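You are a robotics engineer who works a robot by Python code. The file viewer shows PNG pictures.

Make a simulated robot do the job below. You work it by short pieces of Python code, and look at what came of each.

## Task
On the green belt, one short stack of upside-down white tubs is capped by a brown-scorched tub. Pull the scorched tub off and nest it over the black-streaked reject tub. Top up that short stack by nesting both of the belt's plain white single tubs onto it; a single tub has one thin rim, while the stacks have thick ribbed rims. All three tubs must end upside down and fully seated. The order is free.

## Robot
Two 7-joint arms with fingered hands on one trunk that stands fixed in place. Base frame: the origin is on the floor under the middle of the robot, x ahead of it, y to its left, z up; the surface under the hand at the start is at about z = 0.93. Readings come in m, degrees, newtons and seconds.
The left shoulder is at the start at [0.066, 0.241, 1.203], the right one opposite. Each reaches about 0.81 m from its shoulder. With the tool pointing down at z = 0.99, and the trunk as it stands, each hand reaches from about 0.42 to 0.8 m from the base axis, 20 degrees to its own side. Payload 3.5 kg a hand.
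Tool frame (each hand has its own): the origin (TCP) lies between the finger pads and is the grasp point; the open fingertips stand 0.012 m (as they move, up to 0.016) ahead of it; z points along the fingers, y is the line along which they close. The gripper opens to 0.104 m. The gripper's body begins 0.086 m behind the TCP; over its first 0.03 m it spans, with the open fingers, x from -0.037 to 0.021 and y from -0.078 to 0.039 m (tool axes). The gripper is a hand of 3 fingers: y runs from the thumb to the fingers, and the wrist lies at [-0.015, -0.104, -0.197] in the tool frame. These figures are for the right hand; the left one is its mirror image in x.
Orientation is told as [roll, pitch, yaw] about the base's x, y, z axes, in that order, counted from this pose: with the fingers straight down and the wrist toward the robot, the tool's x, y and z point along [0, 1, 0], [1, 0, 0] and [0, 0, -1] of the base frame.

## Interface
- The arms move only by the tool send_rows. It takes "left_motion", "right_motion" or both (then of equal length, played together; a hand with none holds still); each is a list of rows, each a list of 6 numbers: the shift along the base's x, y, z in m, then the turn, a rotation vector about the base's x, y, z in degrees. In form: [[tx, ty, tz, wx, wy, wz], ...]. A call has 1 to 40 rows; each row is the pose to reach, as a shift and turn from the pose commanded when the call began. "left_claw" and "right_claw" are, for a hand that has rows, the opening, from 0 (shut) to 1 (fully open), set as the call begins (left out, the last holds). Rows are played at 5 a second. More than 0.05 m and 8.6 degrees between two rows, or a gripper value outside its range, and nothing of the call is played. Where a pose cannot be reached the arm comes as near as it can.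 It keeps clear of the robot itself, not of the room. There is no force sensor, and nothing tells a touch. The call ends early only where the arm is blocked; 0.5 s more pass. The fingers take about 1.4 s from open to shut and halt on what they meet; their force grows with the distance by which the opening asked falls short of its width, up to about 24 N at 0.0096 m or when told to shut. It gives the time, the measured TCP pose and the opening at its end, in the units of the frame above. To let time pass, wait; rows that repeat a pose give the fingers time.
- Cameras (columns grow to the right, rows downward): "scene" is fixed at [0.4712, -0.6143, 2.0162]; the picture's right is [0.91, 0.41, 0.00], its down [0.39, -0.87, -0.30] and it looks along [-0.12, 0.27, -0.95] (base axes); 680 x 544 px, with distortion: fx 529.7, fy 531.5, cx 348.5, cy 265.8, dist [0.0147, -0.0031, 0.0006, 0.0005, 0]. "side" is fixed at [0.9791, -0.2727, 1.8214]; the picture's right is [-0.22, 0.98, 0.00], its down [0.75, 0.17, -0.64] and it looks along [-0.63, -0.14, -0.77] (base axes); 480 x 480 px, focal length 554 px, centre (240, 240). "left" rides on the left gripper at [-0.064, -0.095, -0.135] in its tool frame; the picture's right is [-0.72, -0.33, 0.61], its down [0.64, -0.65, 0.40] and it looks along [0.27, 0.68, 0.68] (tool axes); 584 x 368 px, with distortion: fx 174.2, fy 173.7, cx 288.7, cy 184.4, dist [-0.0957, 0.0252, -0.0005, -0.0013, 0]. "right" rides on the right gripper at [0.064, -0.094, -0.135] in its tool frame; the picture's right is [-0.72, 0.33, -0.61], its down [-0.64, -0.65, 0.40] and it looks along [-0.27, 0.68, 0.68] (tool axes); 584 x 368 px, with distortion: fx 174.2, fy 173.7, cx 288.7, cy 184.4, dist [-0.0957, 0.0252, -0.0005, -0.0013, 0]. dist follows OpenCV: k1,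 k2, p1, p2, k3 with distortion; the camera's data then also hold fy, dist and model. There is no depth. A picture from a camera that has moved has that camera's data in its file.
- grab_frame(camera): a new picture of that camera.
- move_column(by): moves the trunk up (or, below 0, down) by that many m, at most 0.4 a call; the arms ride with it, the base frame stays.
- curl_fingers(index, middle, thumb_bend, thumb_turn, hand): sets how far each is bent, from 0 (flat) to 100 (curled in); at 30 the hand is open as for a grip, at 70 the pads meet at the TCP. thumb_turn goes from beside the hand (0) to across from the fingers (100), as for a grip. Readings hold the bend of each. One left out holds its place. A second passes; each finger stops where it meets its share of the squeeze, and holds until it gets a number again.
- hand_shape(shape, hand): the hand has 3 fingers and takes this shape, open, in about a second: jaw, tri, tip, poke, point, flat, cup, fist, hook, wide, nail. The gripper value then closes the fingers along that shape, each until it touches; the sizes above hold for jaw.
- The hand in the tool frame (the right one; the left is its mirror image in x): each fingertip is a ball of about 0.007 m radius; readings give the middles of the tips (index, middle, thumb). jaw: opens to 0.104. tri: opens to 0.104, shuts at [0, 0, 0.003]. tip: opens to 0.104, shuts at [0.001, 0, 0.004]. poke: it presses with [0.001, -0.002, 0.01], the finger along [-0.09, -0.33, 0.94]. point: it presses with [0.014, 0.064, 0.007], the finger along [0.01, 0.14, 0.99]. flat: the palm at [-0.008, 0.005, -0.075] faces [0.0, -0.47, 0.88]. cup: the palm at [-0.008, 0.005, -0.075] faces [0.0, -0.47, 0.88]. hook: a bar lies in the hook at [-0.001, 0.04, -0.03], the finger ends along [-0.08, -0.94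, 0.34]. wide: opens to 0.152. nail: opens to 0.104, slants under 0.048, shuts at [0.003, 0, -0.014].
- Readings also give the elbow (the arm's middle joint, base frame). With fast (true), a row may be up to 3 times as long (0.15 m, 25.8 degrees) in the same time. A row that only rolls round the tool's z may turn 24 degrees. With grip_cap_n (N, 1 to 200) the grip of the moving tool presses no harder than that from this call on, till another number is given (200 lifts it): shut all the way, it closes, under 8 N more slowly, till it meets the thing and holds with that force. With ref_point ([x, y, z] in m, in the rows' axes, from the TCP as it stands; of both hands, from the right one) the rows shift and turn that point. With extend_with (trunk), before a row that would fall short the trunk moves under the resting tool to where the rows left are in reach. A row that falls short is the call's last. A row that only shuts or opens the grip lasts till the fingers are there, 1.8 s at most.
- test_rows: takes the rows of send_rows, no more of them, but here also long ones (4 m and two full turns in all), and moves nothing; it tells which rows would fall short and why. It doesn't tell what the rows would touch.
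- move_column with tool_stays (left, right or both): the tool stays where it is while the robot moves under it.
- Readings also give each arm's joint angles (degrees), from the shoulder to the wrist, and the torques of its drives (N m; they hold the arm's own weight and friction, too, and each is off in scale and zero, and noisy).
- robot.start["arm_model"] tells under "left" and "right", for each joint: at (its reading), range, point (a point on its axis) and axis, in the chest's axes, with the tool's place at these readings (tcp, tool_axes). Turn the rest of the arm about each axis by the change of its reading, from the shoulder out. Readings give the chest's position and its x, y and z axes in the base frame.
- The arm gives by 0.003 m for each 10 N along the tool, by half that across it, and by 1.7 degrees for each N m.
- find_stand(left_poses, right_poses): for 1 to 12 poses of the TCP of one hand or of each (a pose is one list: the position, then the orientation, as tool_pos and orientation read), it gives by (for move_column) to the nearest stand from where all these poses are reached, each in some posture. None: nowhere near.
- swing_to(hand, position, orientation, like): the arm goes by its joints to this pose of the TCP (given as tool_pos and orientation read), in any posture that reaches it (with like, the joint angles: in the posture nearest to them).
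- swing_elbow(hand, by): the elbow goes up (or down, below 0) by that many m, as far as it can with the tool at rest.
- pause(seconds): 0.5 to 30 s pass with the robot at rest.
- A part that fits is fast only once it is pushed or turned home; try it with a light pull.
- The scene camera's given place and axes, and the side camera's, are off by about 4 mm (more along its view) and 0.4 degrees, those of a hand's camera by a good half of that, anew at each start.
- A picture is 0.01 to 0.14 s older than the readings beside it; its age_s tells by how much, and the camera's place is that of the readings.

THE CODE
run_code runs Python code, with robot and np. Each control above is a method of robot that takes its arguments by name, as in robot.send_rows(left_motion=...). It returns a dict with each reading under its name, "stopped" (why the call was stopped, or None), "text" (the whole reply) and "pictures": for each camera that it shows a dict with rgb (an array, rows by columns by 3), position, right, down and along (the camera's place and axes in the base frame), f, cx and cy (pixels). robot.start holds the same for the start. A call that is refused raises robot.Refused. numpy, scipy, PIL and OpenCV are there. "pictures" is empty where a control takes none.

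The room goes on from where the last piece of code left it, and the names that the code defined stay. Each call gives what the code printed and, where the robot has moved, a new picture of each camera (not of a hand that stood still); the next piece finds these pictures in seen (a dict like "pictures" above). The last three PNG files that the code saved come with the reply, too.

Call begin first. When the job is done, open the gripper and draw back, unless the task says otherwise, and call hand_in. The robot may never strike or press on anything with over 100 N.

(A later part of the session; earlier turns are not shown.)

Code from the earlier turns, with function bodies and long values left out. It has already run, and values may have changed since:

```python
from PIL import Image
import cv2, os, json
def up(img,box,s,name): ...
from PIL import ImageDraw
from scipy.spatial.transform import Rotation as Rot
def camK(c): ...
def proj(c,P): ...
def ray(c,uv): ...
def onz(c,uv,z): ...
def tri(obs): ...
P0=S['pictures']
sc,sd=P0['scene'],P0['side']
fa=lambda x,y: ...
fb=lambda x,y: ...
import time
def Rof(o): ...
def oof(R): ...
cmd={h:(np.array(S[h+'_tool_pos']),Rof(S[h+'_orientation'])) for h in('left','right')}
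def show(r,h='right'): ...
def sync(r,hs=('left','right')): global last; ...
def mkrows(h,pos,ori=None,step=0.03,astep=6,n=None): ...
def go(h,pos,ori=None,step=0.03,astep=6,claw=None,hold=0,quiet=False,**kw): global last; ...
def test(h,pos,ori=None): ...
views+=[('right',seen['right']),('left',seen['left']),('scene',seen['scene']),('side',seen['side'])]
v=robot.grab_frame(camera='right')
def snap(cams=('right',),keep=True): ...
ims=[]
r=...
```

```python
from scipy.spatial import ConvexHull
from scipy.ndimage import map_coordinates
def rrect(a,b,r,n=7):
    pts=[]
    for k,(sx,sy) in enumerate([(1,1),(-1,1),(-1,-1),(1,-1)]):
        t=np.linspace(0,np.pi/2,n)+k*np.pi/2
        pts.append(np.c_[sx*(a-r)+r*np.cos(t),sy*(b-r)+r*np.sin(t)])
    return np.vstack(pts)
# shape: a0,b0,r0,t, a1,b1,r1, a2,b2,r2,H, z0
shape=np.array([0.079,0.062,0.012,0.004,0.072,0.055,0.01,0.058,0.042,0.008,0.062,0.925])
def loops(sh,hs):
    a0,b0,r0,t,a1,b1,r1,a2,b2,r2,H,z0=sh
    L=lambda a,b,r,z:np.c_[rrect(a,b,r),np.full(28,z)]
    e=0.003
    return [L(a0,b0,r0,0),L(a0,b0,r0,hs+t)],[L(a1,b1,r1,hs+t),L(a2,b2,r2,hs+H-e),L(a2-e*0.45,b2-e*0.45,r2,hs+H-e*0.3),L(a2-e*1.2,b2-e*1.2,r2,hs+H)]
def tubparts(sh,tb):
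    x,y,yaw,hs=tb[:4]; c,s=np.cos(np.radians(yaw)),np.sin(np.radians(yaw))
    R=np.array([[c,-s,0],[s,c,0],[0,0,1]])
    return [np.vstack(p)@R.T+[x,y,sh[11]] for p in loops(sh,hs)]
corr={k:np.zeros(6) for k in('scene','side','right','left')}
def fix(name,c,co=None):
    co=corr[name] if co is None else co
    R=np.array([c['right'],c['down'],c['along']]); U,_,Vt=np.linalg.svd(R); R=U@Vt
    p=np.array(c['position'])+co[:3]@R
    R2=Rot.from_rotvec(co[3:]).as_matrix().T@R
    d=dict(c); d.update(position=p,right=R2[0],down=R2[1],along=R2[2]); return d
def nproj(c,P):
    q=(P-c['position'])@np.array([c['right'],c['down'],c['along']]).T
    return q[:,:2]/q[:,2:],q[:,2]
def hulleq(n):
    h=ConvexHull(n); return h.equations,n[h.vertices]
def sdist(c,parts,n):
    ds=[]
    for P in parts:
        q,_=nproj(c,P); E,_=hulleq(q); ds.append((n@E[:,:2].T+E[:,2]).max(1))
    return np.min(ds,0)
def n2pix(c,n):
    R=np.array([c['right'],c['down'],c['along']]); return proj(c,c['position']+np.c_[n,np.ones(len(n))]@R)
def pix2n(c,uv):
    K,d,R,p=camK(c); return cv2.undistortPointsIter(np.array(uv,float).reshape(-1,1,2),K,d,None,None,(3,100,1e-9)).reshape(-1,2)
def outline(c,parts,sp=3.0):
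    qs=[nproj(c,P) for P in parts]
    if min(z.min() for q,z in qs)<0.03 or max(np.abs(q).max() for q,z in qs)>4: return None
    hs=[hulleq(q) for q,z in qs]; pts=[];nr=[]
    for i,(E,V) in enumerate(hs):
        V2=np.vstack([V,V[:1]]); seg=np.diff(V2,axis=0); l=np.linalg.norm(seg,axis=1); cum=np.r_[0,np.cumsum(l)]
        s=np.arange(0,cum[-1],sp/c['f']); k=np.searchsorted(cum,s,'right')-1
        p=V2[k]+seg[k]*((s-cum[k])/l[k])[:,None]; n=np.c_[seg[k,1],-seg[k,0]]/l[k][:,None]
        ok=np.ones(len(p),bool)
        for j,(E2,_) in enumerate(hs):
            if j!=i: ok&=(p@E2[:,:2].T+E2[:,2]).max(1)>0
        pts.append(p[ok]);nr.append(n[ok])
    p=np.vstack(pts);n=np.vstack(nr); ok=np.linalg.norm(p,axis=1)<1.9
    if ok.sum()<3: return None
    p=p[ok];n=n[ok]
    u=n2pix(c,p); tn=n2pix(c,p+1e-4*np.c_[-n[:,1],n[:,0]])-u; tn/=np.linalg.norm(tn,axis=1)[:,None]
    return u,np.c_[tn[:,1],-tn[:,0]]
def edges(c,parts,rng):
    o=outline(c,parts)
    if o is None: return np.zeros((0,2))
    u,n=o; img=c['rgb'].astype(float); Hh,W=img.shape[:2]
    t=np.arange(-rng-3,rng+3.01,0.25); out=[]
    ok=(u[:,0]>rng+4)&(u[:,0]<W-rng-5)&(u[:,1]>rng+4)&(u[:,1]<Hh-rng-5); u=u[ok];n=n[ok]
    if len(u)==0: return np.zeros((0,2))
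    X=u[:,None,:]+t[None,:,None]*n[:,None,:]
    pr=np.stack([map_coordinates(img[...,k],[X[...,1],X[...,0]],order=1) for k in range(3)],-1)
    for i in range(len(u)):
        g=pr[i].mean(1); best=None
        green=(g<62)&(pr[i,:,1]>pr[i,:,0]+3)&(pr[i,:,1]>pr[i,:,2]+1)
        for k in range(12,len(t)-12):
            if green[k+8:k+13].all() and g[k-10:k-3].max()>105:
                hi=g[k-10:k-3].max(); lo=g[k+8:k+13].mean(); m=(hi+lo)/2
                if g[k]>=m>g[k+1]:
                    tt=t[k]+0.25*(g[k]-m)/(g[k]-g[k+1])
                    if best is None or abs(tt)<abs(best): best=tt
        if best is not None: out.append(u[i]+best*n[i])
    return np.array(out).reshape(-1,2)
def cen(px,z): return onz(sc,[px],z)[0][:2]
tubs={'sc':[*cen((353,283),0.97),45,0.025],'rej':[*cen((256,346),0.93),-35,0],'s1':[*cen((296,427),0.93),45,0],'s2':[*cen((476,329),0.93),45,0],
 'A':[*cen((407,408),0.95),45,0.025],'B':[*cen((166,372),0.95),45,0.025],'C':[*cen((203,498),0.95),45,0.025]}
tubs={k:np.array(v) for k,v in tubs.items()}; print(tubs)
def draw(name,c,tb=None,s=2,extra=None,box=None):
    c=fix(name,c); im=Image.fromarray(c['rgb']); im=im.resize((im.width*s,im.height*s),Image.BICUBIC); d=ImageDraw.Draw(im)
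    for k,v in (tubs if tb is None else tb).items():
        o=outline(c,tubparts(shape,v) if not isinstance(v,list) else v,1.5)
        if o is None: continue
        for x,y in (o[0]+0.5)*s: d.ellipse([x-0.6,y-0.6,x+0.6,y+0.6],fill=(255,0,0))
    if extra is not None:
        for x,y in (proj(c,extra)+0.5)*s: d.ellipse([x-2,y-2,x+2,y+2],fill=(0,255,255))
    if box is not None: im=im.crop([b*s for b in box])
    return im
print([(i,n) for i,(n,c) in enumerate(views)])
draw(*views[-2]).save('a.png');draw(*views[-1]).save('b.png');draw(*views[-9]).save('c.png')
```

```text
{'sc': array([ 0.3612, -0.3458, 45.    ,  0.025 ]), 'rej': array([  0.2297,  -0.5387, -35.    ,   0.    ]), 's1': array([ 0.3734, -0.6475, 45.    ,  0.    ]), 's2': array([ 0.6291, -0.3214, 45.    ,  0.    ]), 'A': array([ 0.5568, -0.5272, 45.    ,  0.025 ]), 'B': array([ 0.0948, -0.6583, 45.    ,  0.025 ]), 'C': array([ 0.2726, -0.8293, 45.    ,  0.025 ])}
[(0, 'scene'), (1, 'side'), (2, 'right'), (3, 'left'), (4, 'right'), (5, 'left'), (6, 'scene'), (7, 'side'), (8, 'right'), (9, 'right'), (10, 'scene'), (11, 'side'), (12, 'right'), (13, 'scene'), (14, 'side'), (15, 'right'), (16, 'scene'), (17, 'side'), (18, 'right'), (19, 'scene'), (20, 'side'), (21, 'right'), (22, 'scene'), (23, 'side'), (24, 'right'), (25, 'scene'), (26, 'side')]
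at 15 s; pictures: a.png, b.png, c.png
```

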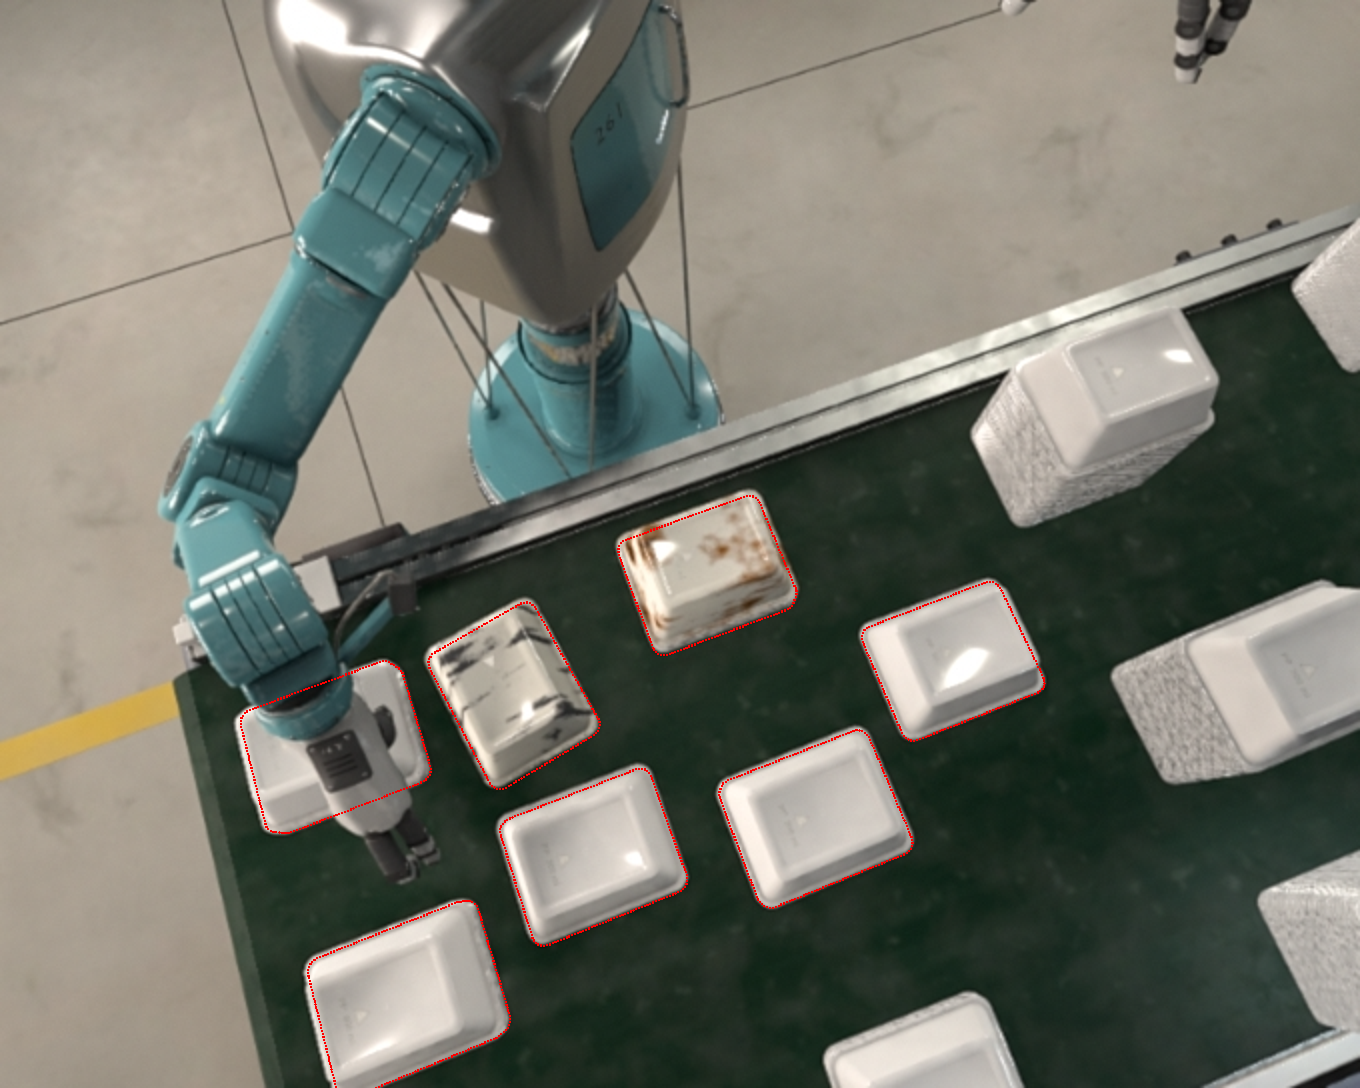

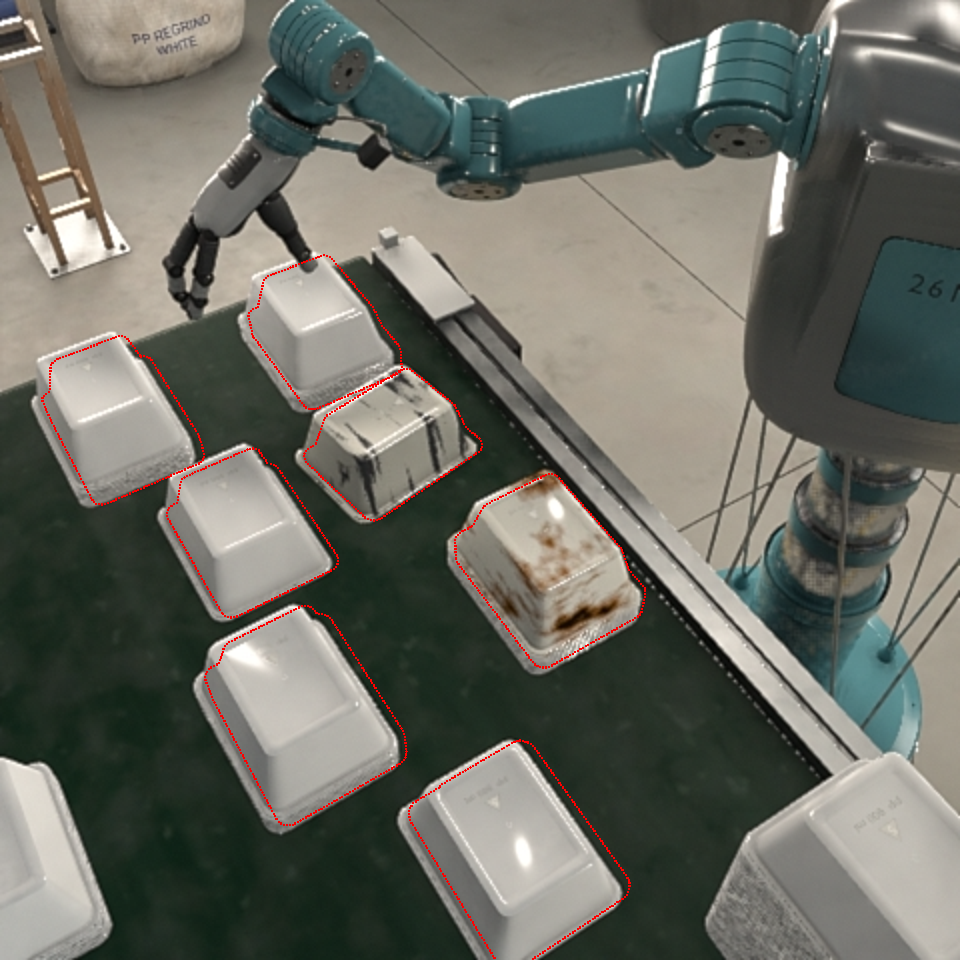

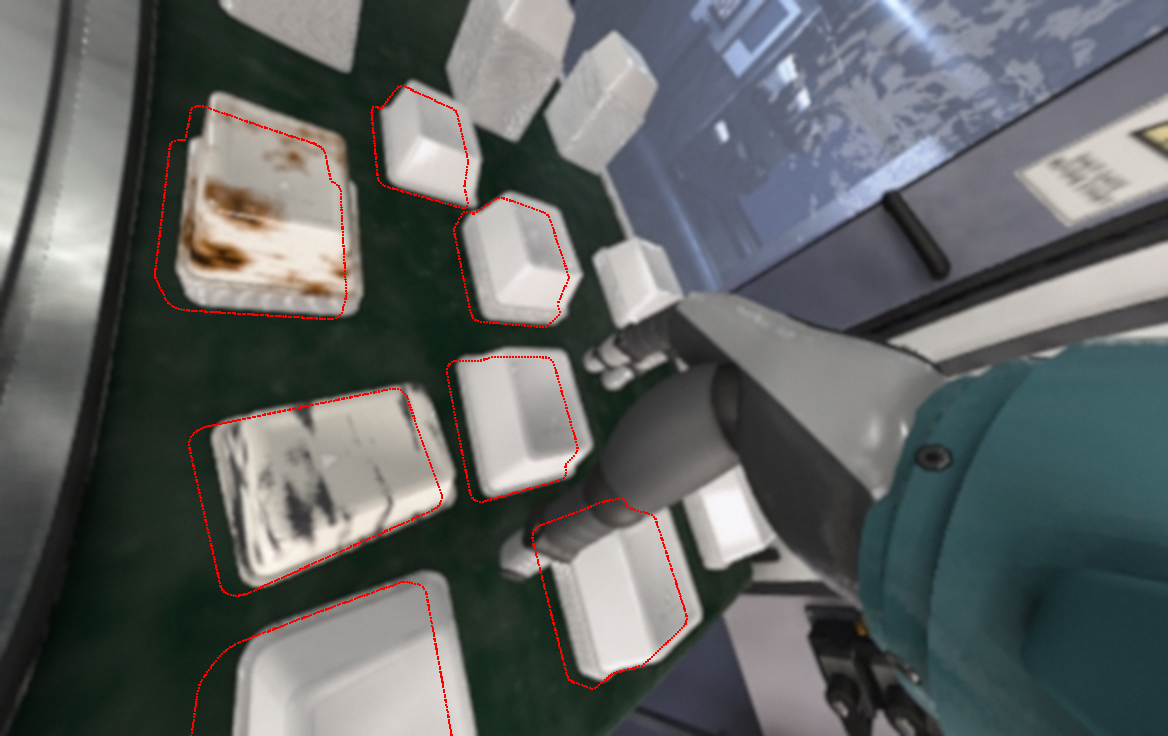

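```python
from scipy.sparse import lil_matrix
use=[2,3,4,5,8,9,12,15,18,21,24,7,26,25,22,10]
names=list(tubs); cams=['scene','side','right','left']
bias={k:0.0 for k in cams}
sig={'scene':(0.005,0.007),'side':(0.005,0.007),'right':(0.0025,0.004),'left':(0.0025,0.004)}
vcorr={i:np.zeros(6) for i in use}
def fit_all(rng,pv=True):
    global shape
    obs=[]
    for i in use:
        n,c=views[i]; cf=fix(n,c,corr[n]+vcorr[i])
        for k in names:
            e=edges(cf,tubparts(shape,tubs[k]),rng)
            if len(e)>5: obs.append((i,k,pix2n(c,e)))
    x0=np.r_[shape,np.concatenate([tubs[k] for k in names]),np.concatenate([corr[k] for k in cams]),[bias[k] for k in cams],np.concatenate([vcorr[i] for i in use])]
    oT=12;oC=oT+4*len(names);oB=oC+24;oV=oB+4
    sc_=np.r_[np.full(12,1e-3),np.tile([1e-3,1e-3,0.5,1e-3],len(names)),np.full(24,1e-3),np.full(4,0.5),np.full(6*len(use),1e-3)]
    def one(x,o):
        i,k,e=o; n,c=views[i]; ci=cams.index(n); ti=names.index(k); vi=use.index(i)
        cf=fix(n,c,x[oC+6*ci:oC+6*ci+6]+x[oV+6*vi:oV+6*vi+6])
        tb=x[oT+4*ti:oT+4*ti+4].copy()
        if k in('rej','s1','s2'): tb[3]=0
        return sdist(cf,tubparts(x[:12],tb),e)*c['f']/(1+0.3*(e**2).sum(1)*(n in('left','right')))-x[oB+ci]
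    pm=np.zeros(len(x0)); pw=np.zeros(len(x0))
    pm[:12]=[0.079,0.062,0.012,0.004,0.072,0.055,0.01,0.058,0.042,0.008,0.062,0.928]; pw[:12]=1/0.005
    for j,k in enumerate(names):
        if k in('rej','s1','s2'): pw[oT+4*j+3]=1e4
    for j,k in enumerate(cams): pw[oC+6*j:oC+6*j+3]=1/sig[k][0]; pw[oC+6*j+3:oC+6*j+6]=1/sig[k][1]
    pw[oB:oV]=1/0.5
    for j,i in enumerate(use):
        hand=views[i][0] in('left','right')
        pw[oV+6*j:oV+6*j+3]=1/0.0006 if hand else 1e5; pw[oV+6*j+3:oV+6*j+6]=1/0.0015 if hand else 1e5
    x=x0.copy()
    for it in range(3):
        Hm=np.diag(pw**2+1e-9); g=pw**2*(x-pm); allr=[]
        for o in obs:
            i,k,e=o; ci=cams.index(views[i][0]); ti=names.index(k); vi=use.index(i)
            r=one(x,o); idx=list(range(12))+list(range(oT+4*ti,oT+4*ti+4))+list(range(oC+6*ci,oC+6*ci+6))+[oB+ci]
            J=[]
            for j in idx:
                xx=x.copy(); xx[j]+=sc_[j]*0.05; J.append((one(xx,o)-r)/(sc_[j]*0.05))
            J=np.array(J+J[16:22]).T; idx+=list(range(oV+6*vi,oV+6*vi+6))
            w=1/(1+(r/max(0.5,rng/4))**2)
            Hm[np.ix_(idx,idx)]+=J.T@(J*w[:,None]); g[idx]+=J.T@(w*r); allr.append(r)
        x=x-np.linalg.solve(Hm,g)
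    shape=x[:12]
    for j,k in enumerate(names): tubs[k]=x[oT+4*j:oT+4*j+4]
    for j,k in enumerate(cams): corr[k]=x[oC+6*j:oC+6*j+6]; bias[k]=x[oB+j]
    for j,i in enumerate(use): vcorr[i]=x[oV+6*j:oV+6*j+6]
    a=np.concatenate(allr); print(rng,len(a),'med',np.median(np.abs(a)),'sd',np.sqrt(np.diag(np.linalg.inv(Hm)))[[10,11,12,13,14,15]])
t0=time.time()
for rng in (12,8,4,2.5): fit_all(rng); print(time.time()-t0)
print(shape);print(tubs);print(corr);print(bias)
draw(*views[-2]).save('a.png');draw(*views[-1]).save('b.png');draw(*views[-9]).save('c.png')
```

```text
12 6736 med 0.12115019063967757 sd [0.0005 0.0018 0.0007 0.0007 0.1341 0.0003]
10.960707187652588
8 7046 med 0.10427350028822785 sd [0.0004 0.0018 0.0007 0.0007 0.1306 0.0003]
22.04779052734375
4 7138 med 0.10211518832953617 sd [0.0004 0.0018 0.0007 0.0007 0.1319 0.0003]
32.812796115875244
2.5 7161 med 0.100513490761723 sd [0.0004 0.0018 0.0007 0.0007 0.1337 0.0003]
43.85546398162842
[ 0.0803  0.0632  0.0144 -0.0002  0.0757  0.0566  0.0096  0.0607  0.0437  0.0093  0.0658  0.9303]
{'sc': array([ 0.3684, -0.3488, 45.0521,  0.0277]), 'rej': array([  0.2364,  -0.5438, -35.8075,   0.    ]), 's1': array([ 0.3811, -0.6512, 45.0581,  0.    ]), 's2': array([ 0.6358, -0.3252, 44.9902,  0.    ]), 'A': array([ 0.5651, -0.5306, 46.074 ,  0.0237]), 'B': array([ 0.1045, -0.666 , 45.0422,  0.0233]), 'C': array([ 0.282 , -0.8357, 44.9977,  0.0238])}
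{'scene': array([ 0.0031,  0.0042, -0.0009, -0.0044,  0.0021, -0.0062]), 'side': array([-0.0007, -0.0021, -0.0012, -0.0005,  0.0013, -0.0077]), 'right': array([-0.0024, -0.    , -0.0019,  0.0003, -0.0025, -0.0035]), 'left': array([ 0.0023, -0.0011,  0.0005,  0.0006,  0.0043, -0.0009])}
{'scene': np.float64(0.26286062379648767), 'side': np.float64(0.325100492741799), 'right': np.float64(0.3570996785339001), 'left': np.float64(0.19659965297436807)}
at 15 s; pictures: a.png, b.png, c.png
```

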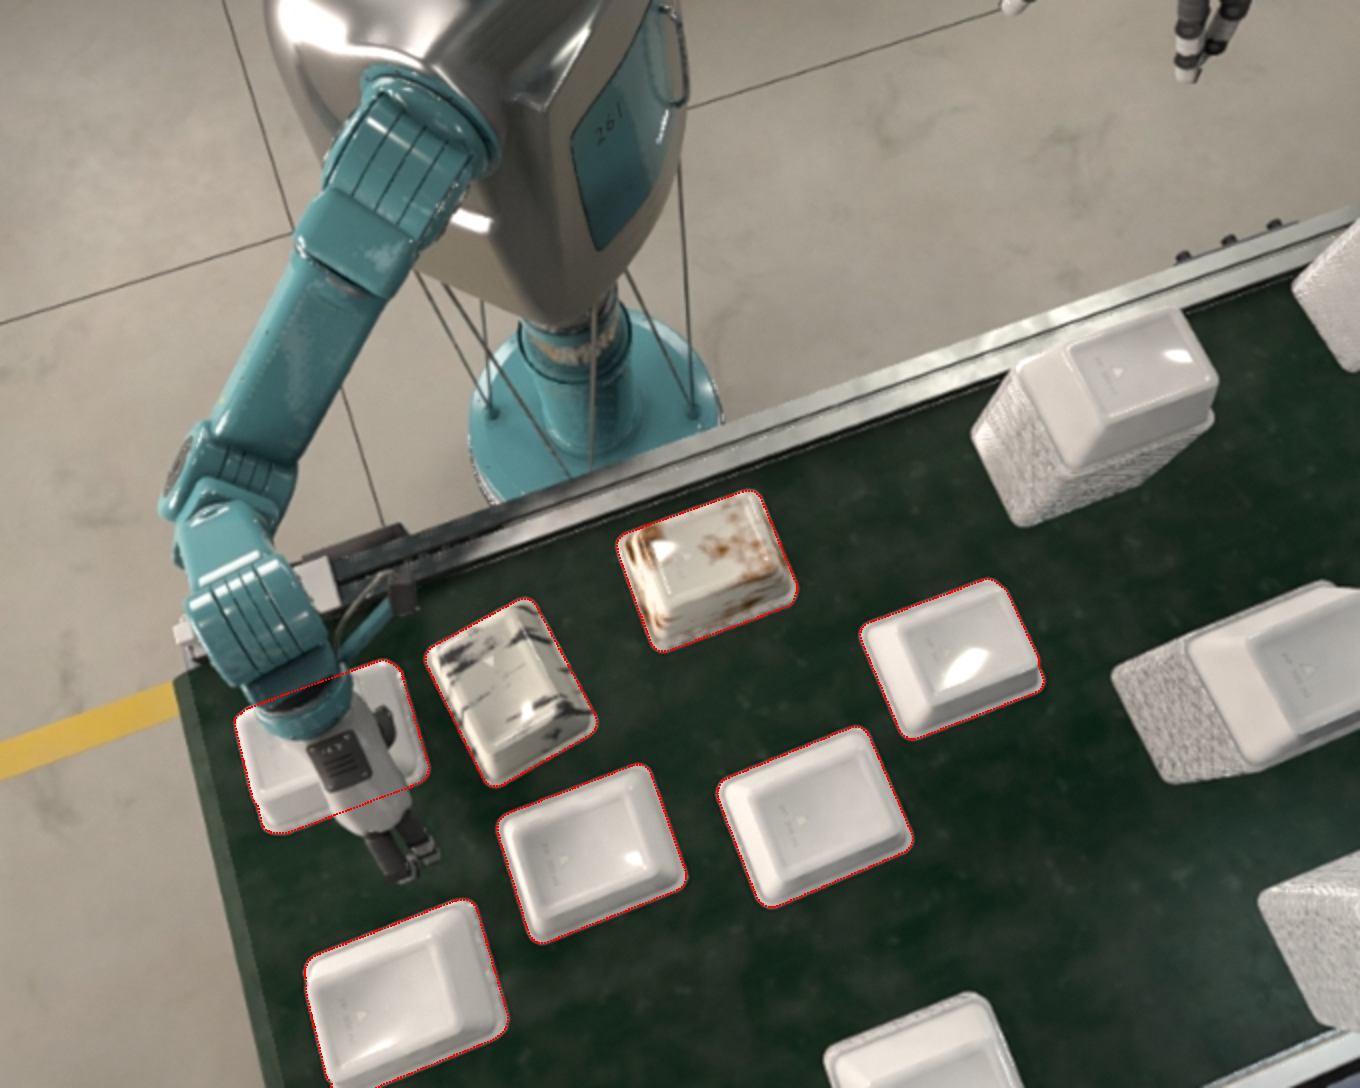

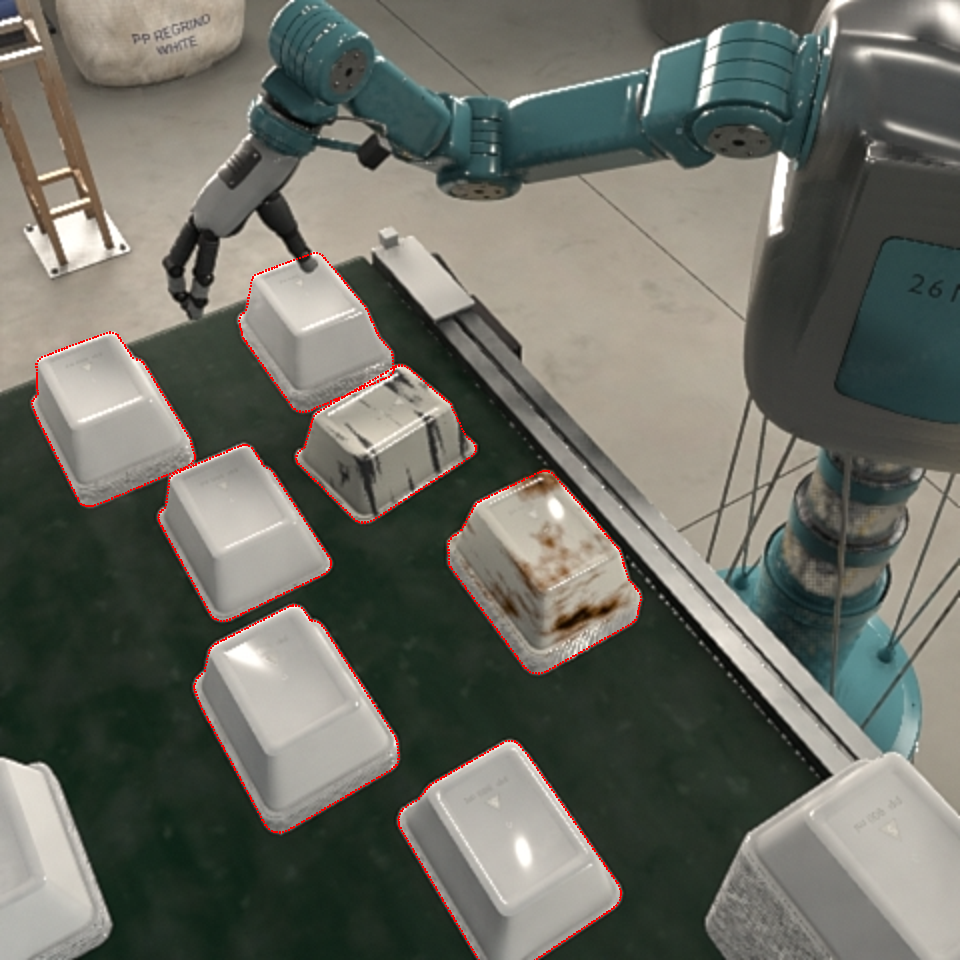

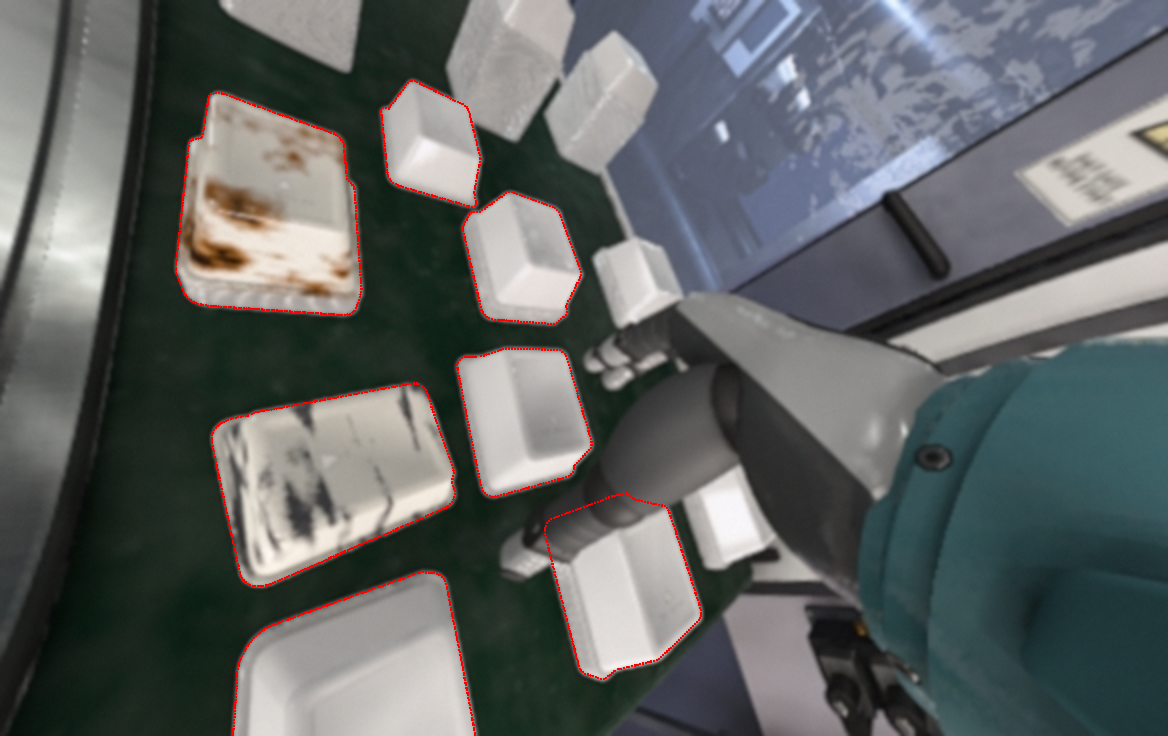

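```python
r=go('right',[0.33,-0.50,1.15],[0,0,-45])
r=robot.move_column(by=0.07); sync(r); show(r); show(r,'left'); print(r['chest position'],r['chest axes'])
def testpath(h,wps):
    p,R=cmd[h]; rows=[]
    for pos,ori in wps:
        rows.append(list(map(float,np.r_[np.array(pos)-p,Rot.from_matrix(Rof(ori)@R.T).as_rotvec(degrees=True)])))
    return robot.test_rows(**{h+'_motion':rows})['text']
a=tubs['sc'][:2]; b=tubs['rej'][:2]
for y in (54.2,-125.8):
    print(y,testpath('right',[([*a,1.1],[0,0,-45]),([*a,1.0],[0,0,-45]),([*a,1.1],[0,0,-45]),([*b,1.1],[0,0,y]),([*b,0.97],[0,0,y]),([*b,1.1],[0,0,y])]))
```

```text
t 16.5 stop None right [0.3291, -0.4993, 1.1515] [-0.4, 0.2, -45.1] w 0.1038 bend [30.0, 30.0, 30.0, 97.0] 
  q [-22.6, 70.5, 53.5, 132.4, 56.5, -106.2, 60.1] tau [5.9, 9.88, 6.54, 0.73, -0.44, 0.19, 0.02] elb [0.0267, -0.5348, 1.209]
t 17.8 stop None right [0.3302, -0.5001, 1.2207] [-0.1, 0.1, -45.0] w 0.1038 bend [30.0, 30.0, 30.0, 97.0] 
  q [-0.4, 62.7, 36.2, 130.6, 48.0, -115.0, 52.2] tau [7.39, 11.27, 6.08, 0.88, -0.39, 0.2, 0.1] elb [0.0511, -0.5156, 1.2337]
t 17.8 stop None left [0.4936, -0.0503, 1.5402] [0.2, -1.9, -0.1] w 0.1036 bend [30.0, 30.0, 30.0, 97.0] 
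  q [135.3, -24.2, -47.3, 11.6, 50.2, -101.3, 33.0] tau [9.96, 7.73, 1.06, 1.29, -0.43, 0.59, 0.03] elb [0.2144, 0.0976, 1.5525]
[0.014, -0.0011, 1.3593] [[0.9993, 0.0, -0.0385], [0.0, 1.0, 0.0001], [0.0385, -0.0001, 0.9993]]
54.2 every row is in reach
right fingertips at the last pose, as now bent (base frame): [[0.265, -0.494, 1.098], [0.279, -0.503, 1.097], [0.201, -0.592, 1.099]]
-125.8 every row is in reach
right fingertips at the last pose, as now bent (base frame): [[0.206, -0.595, 1.098], [0.192, -0.586, 1.097], [0.27, -0.496, 1.099]]
at 18 s; pictures: scene, right, left, side
```

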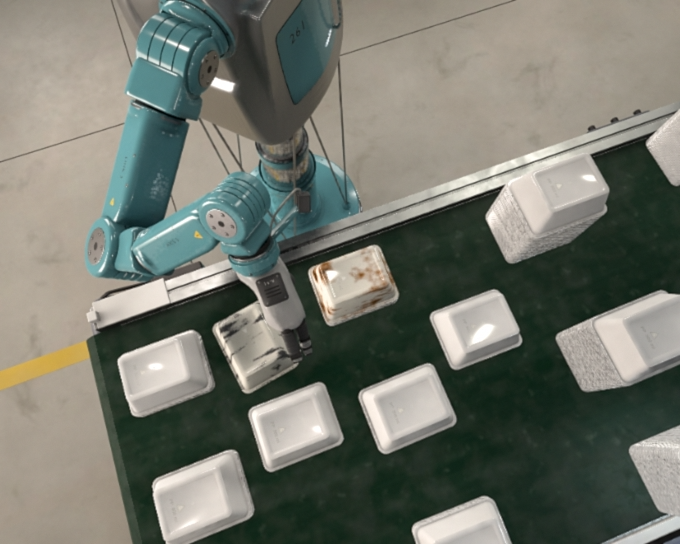

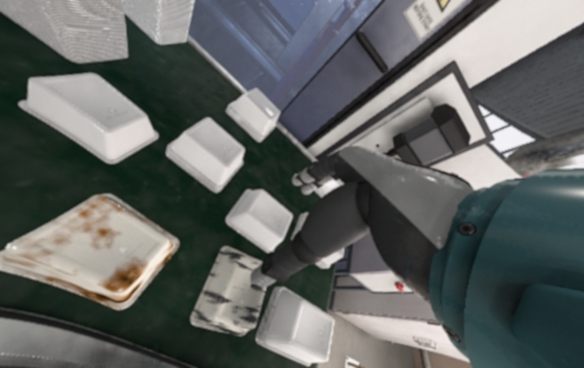

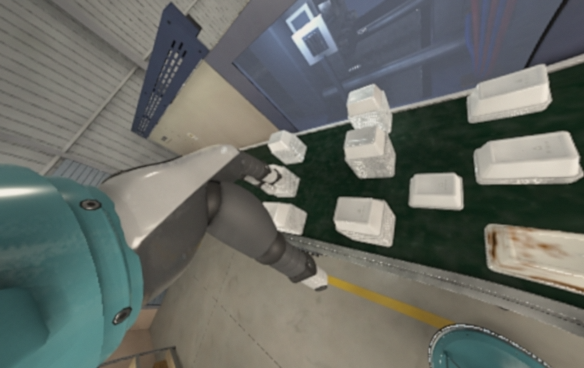

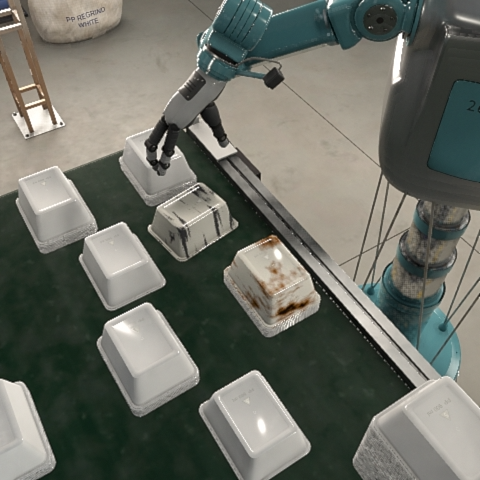

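```python
r=robot.hand_shape(shape='wide',hand='right'); show(r); print(r['right_fingertips'])
r=go('right',[*a,1.08],[0,0,-45],claw=0.8,hold=2); print(r['right_fingertips'],r['chest position'])
v=snap(('right','scene','side'),keep=False)
def tips(r,h='right'):
    return np.array(r[h+'_tool_pos'])+np.array(r[h+'_fingertips'])@Rof(r[h+'_orientation']).T
draw('right',v['right'],extra=tips(r)).save('a.png'); draw('side',v['side'],extra=tips(r)).save('b.png')
```

```text
t 18.7 stop None right [0.3295, -0.4998, 1.2216] [0.0, 0.1, -45.0] w 0.1484 bend [15.0, 18.0, 0.0, 100.0] 
  q [-0.4, 62.8, 36.2, 130.5, 48.0, -114.9, 52.2] tau [6.73, 11.4, 5.64, 0.88, -0.52, 0.33, 0.04] elb [0.053, -0.5157, 1.2334]
[[0.0057, 0.0828, -0.0134], [-0.0109, 0.08, -0.0114], [0.0003, -0.0826, -0.0144]]
t 20.9 stop None right [0.3678, -0.3487, 1.08] [-0.3, 0.1, -45.1] w 0.1192 bend [25.0, 25.0, 3.0, 98.0] 
  q [20.4, 59.5, -27.3, 137.2, 26.6, -109.8, 88.0] tau [8.93, 7.66, 6.38, 2.33, -0.62, 0.1, 0.05] elb [0.1092, -0.4949, 1.2068]
[[0.0059, 0.0669, -0.0024], [-0.0111, 0.0673, -0.0004], [0.0004, -0.0678, -0.0029]] [0.0137, -0.0004, 1.3571]
at 21 s; pictures: scene, right, side, a.png, b.png
```

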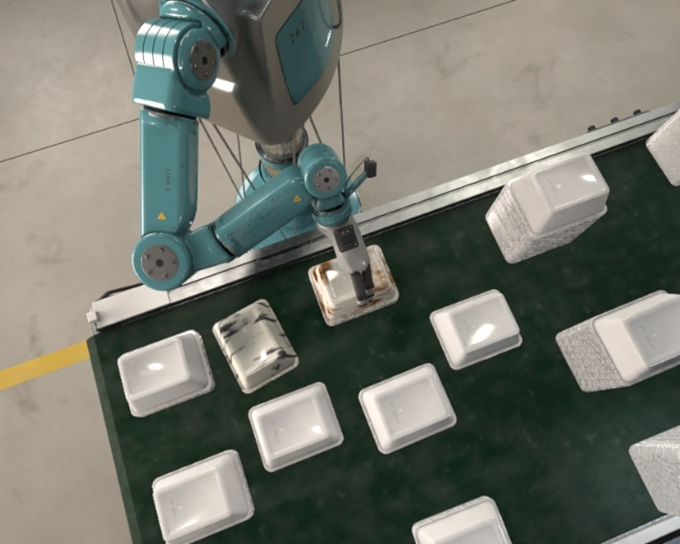

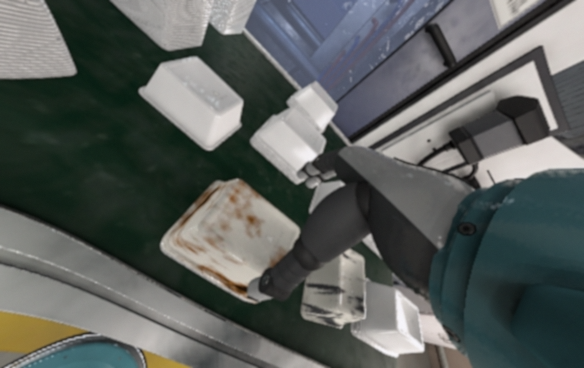

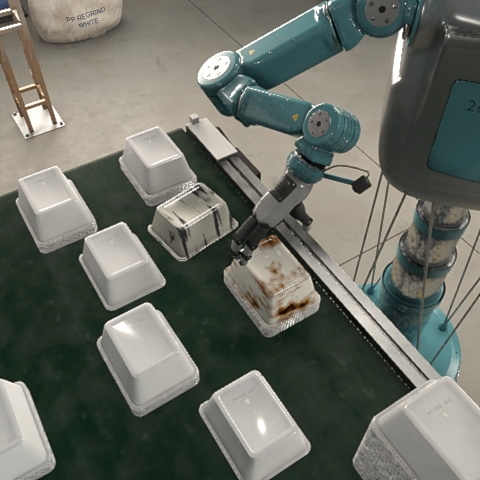

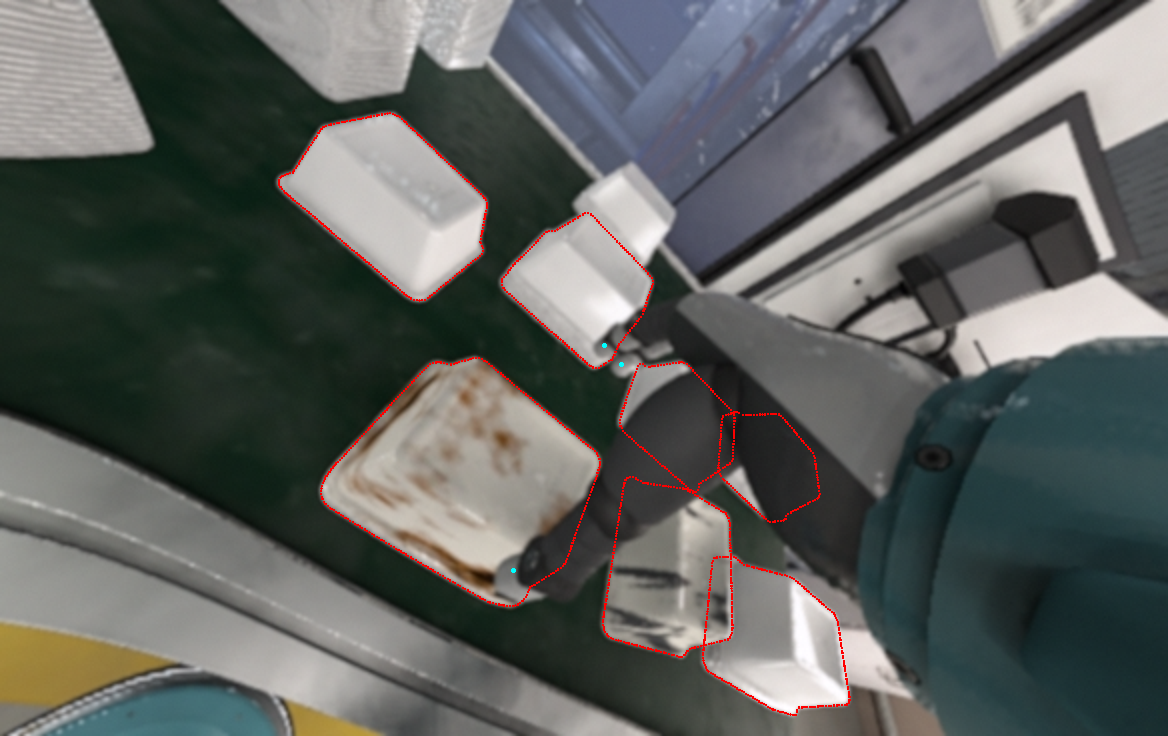

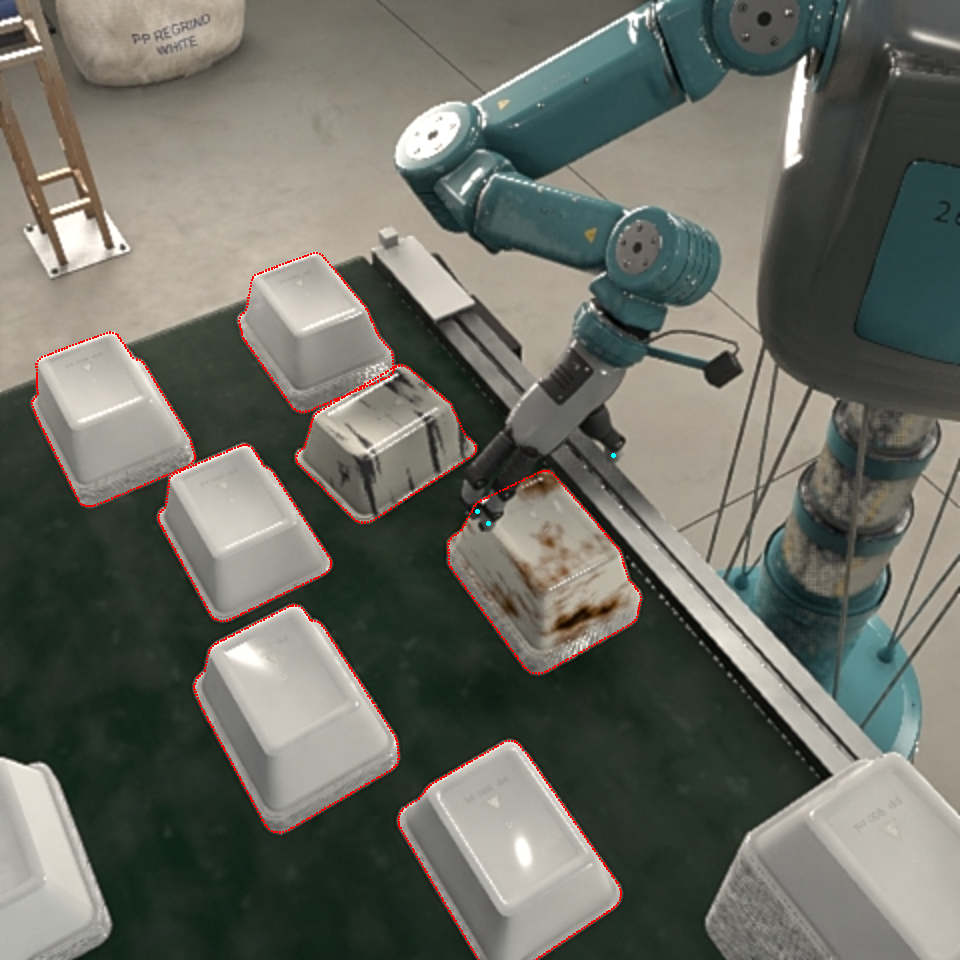

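```python
r=go('right',[*a,1.04],step=0.015,quiet=True)
r=go('right',[*a,1.006],step=0.008,hold=2)
v=snap(('right','side'),keep=False)
draw('right',v['right'],extra=tips(r)).save('a.png')
r=robot.send_rows(right_motion=[[0]*6]*2,right_claw=0.4,grip_cap_n=10); show(r); print(r['right_fingertips'])
r=robot.pause(seconds=0.7); show(r); print(r['right_fingertips'])
v=snap(('right','side','scene'),keep=False)
draw('right',v['right'],extra=tips(r)).save('b.png'); draw('side',v['side'],extra=tips(r),s=4,box=(180,160,380,360)).save('c.png')
```

```text
t 23.4 stop None right [0.3681, -0.3496, 1.0076] [-0.1, 0.2, -45.0] w 0.1192 bend [25.0, 25.0, 3.0, 98.0] 
  q [12.4, 57.5, -32.4, 130.2, 16.1, -98.7, 90.2] tau [8.31, 7.95, 6.0, 2.97, -0.75, 0.02, 0.1] elb [0.0904, -0.4833, 1.191]
t 24.7 stop None right [0.3676, -0.3484, 1.007] [-0.1, 0.0, -45.0] w 0.0901 bend [36.0, 36.0, 34.0, 98.0] 
  q [12.4, 57.5, -32.4, 130.3, 16.0, -98.8, 90.2] tau [8.63, 7.06, 5.48, 3.0, -0.45, -0.12, 0.0] elb [0.0886, -0.4858, 1.1894]
[[0.0067, 0.0509, 0.0047], [-0.0104, 0.052, 0.004], [0.0007, -0.0547, 0.0029]]
t 25.4 stop None right [0.3681, -0.3502, 1.0083] [-0.1, 0.0, -45.0] w 0.0899 bend [37.0, 36.0, 32.0, 98.0] 
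  q [12.5, 57.5, -32.3, 130.4, 16.0, -98.8, 90.2] tau [7.74, 7.25, 4.6, 2.53, -0.04, -0.06, 0.01] elb [0.0886, -0.4858, 1.1894]
[[0.0057, 0.0499, 0.0044], [-0.0106, 0.0502, 0.0044], [0.0003, -0.0557, 0.0027]]
at 25 s; pictures: scene, right, side, a.png, b.png, c.png
```

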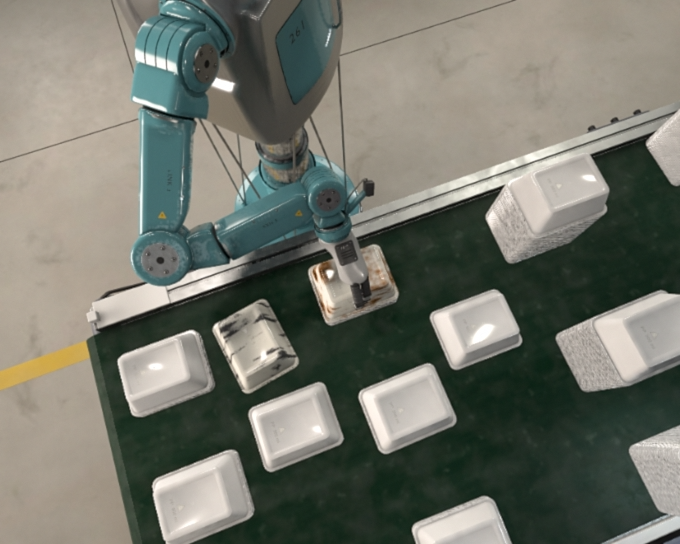

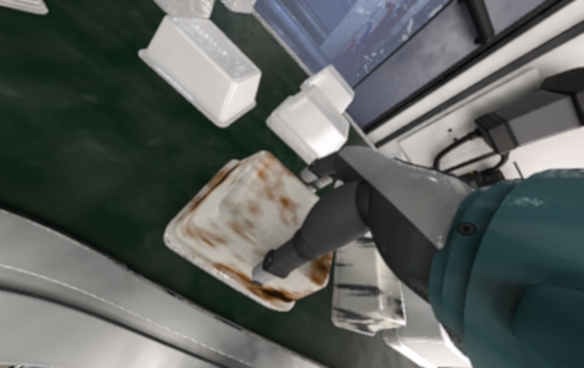

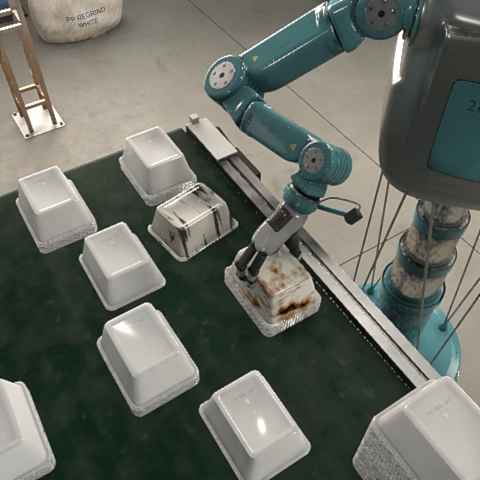

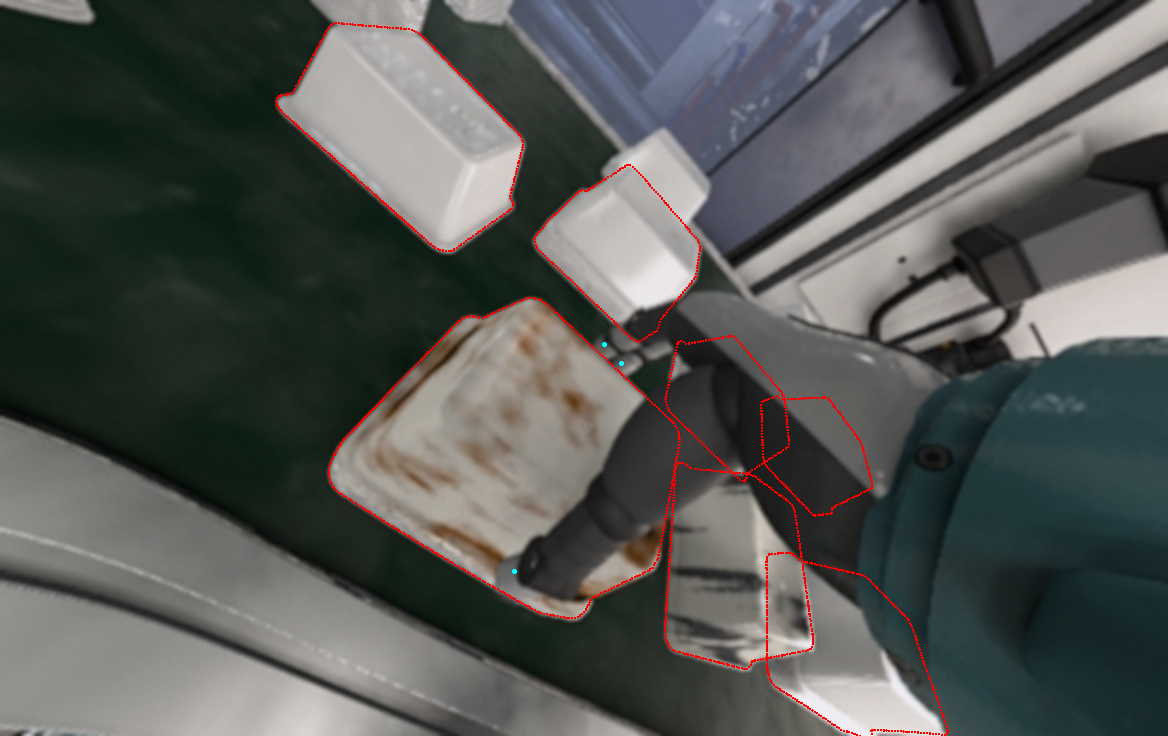

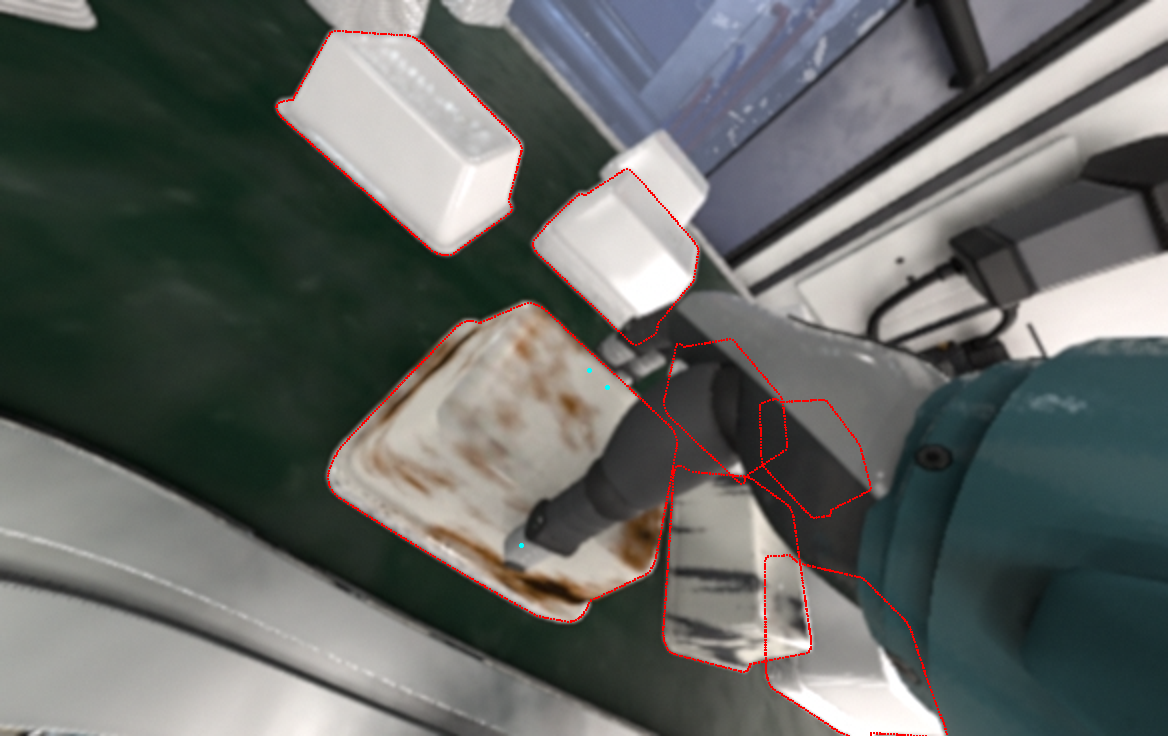

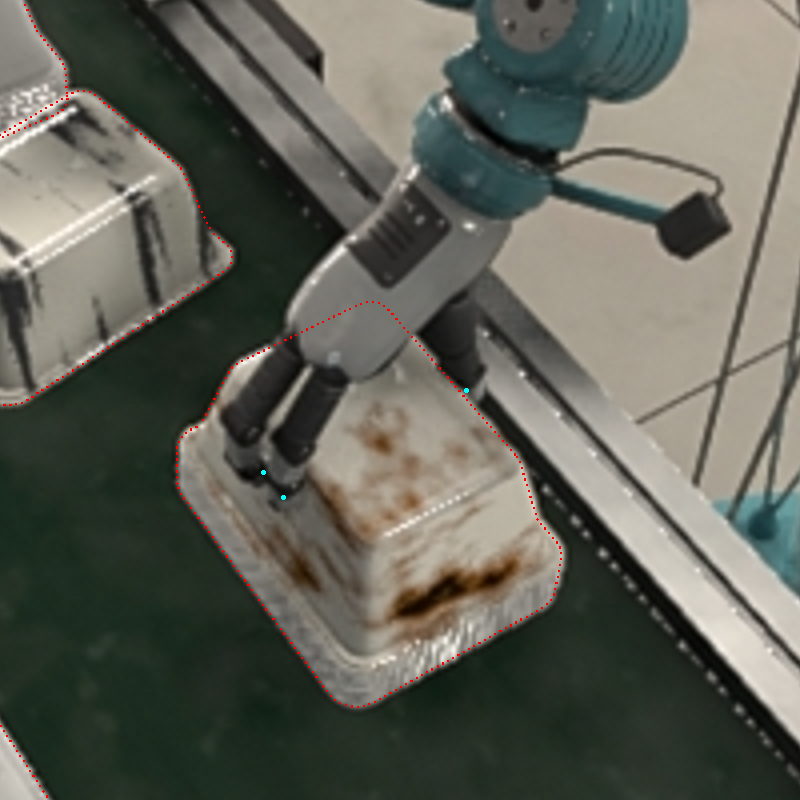

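```python
r=go('right',[*a,1.018],step=0.003,hold=2); print(r['right_fingertips'])
v=snap(('right','side','scene'),keep=False)
draw('right',v['right'],extra=tips(r)).save('b.png'); draw('side',v['side'],extra=tips(r),s=4,box=(180,160,380,360)).save('c.png')
```

```text
t 27.2 stop None right [0.3674, -0.3485, 1.0187] [-0.1, 0.1, -45.0] w 0.0876 bend [39.0, 38.0, 34.0, 98.0] 
  q [14.2, 58.4, -32.5, 131.7, 17.9, -100.4, 90.5] tau [8.61, 7.68, 5.76, 2.55, -0.38, 0.09, 0.04] elb [0.0926, -0.4882, 1.1946]
[[0.0059, 0.048, 0.0047], [-0.011, 0.0489, 0.0038], [-0.0001, -0.0526, 0.0038]]
at 27 s; pictures: scene, right, side, b.png, c.png
```

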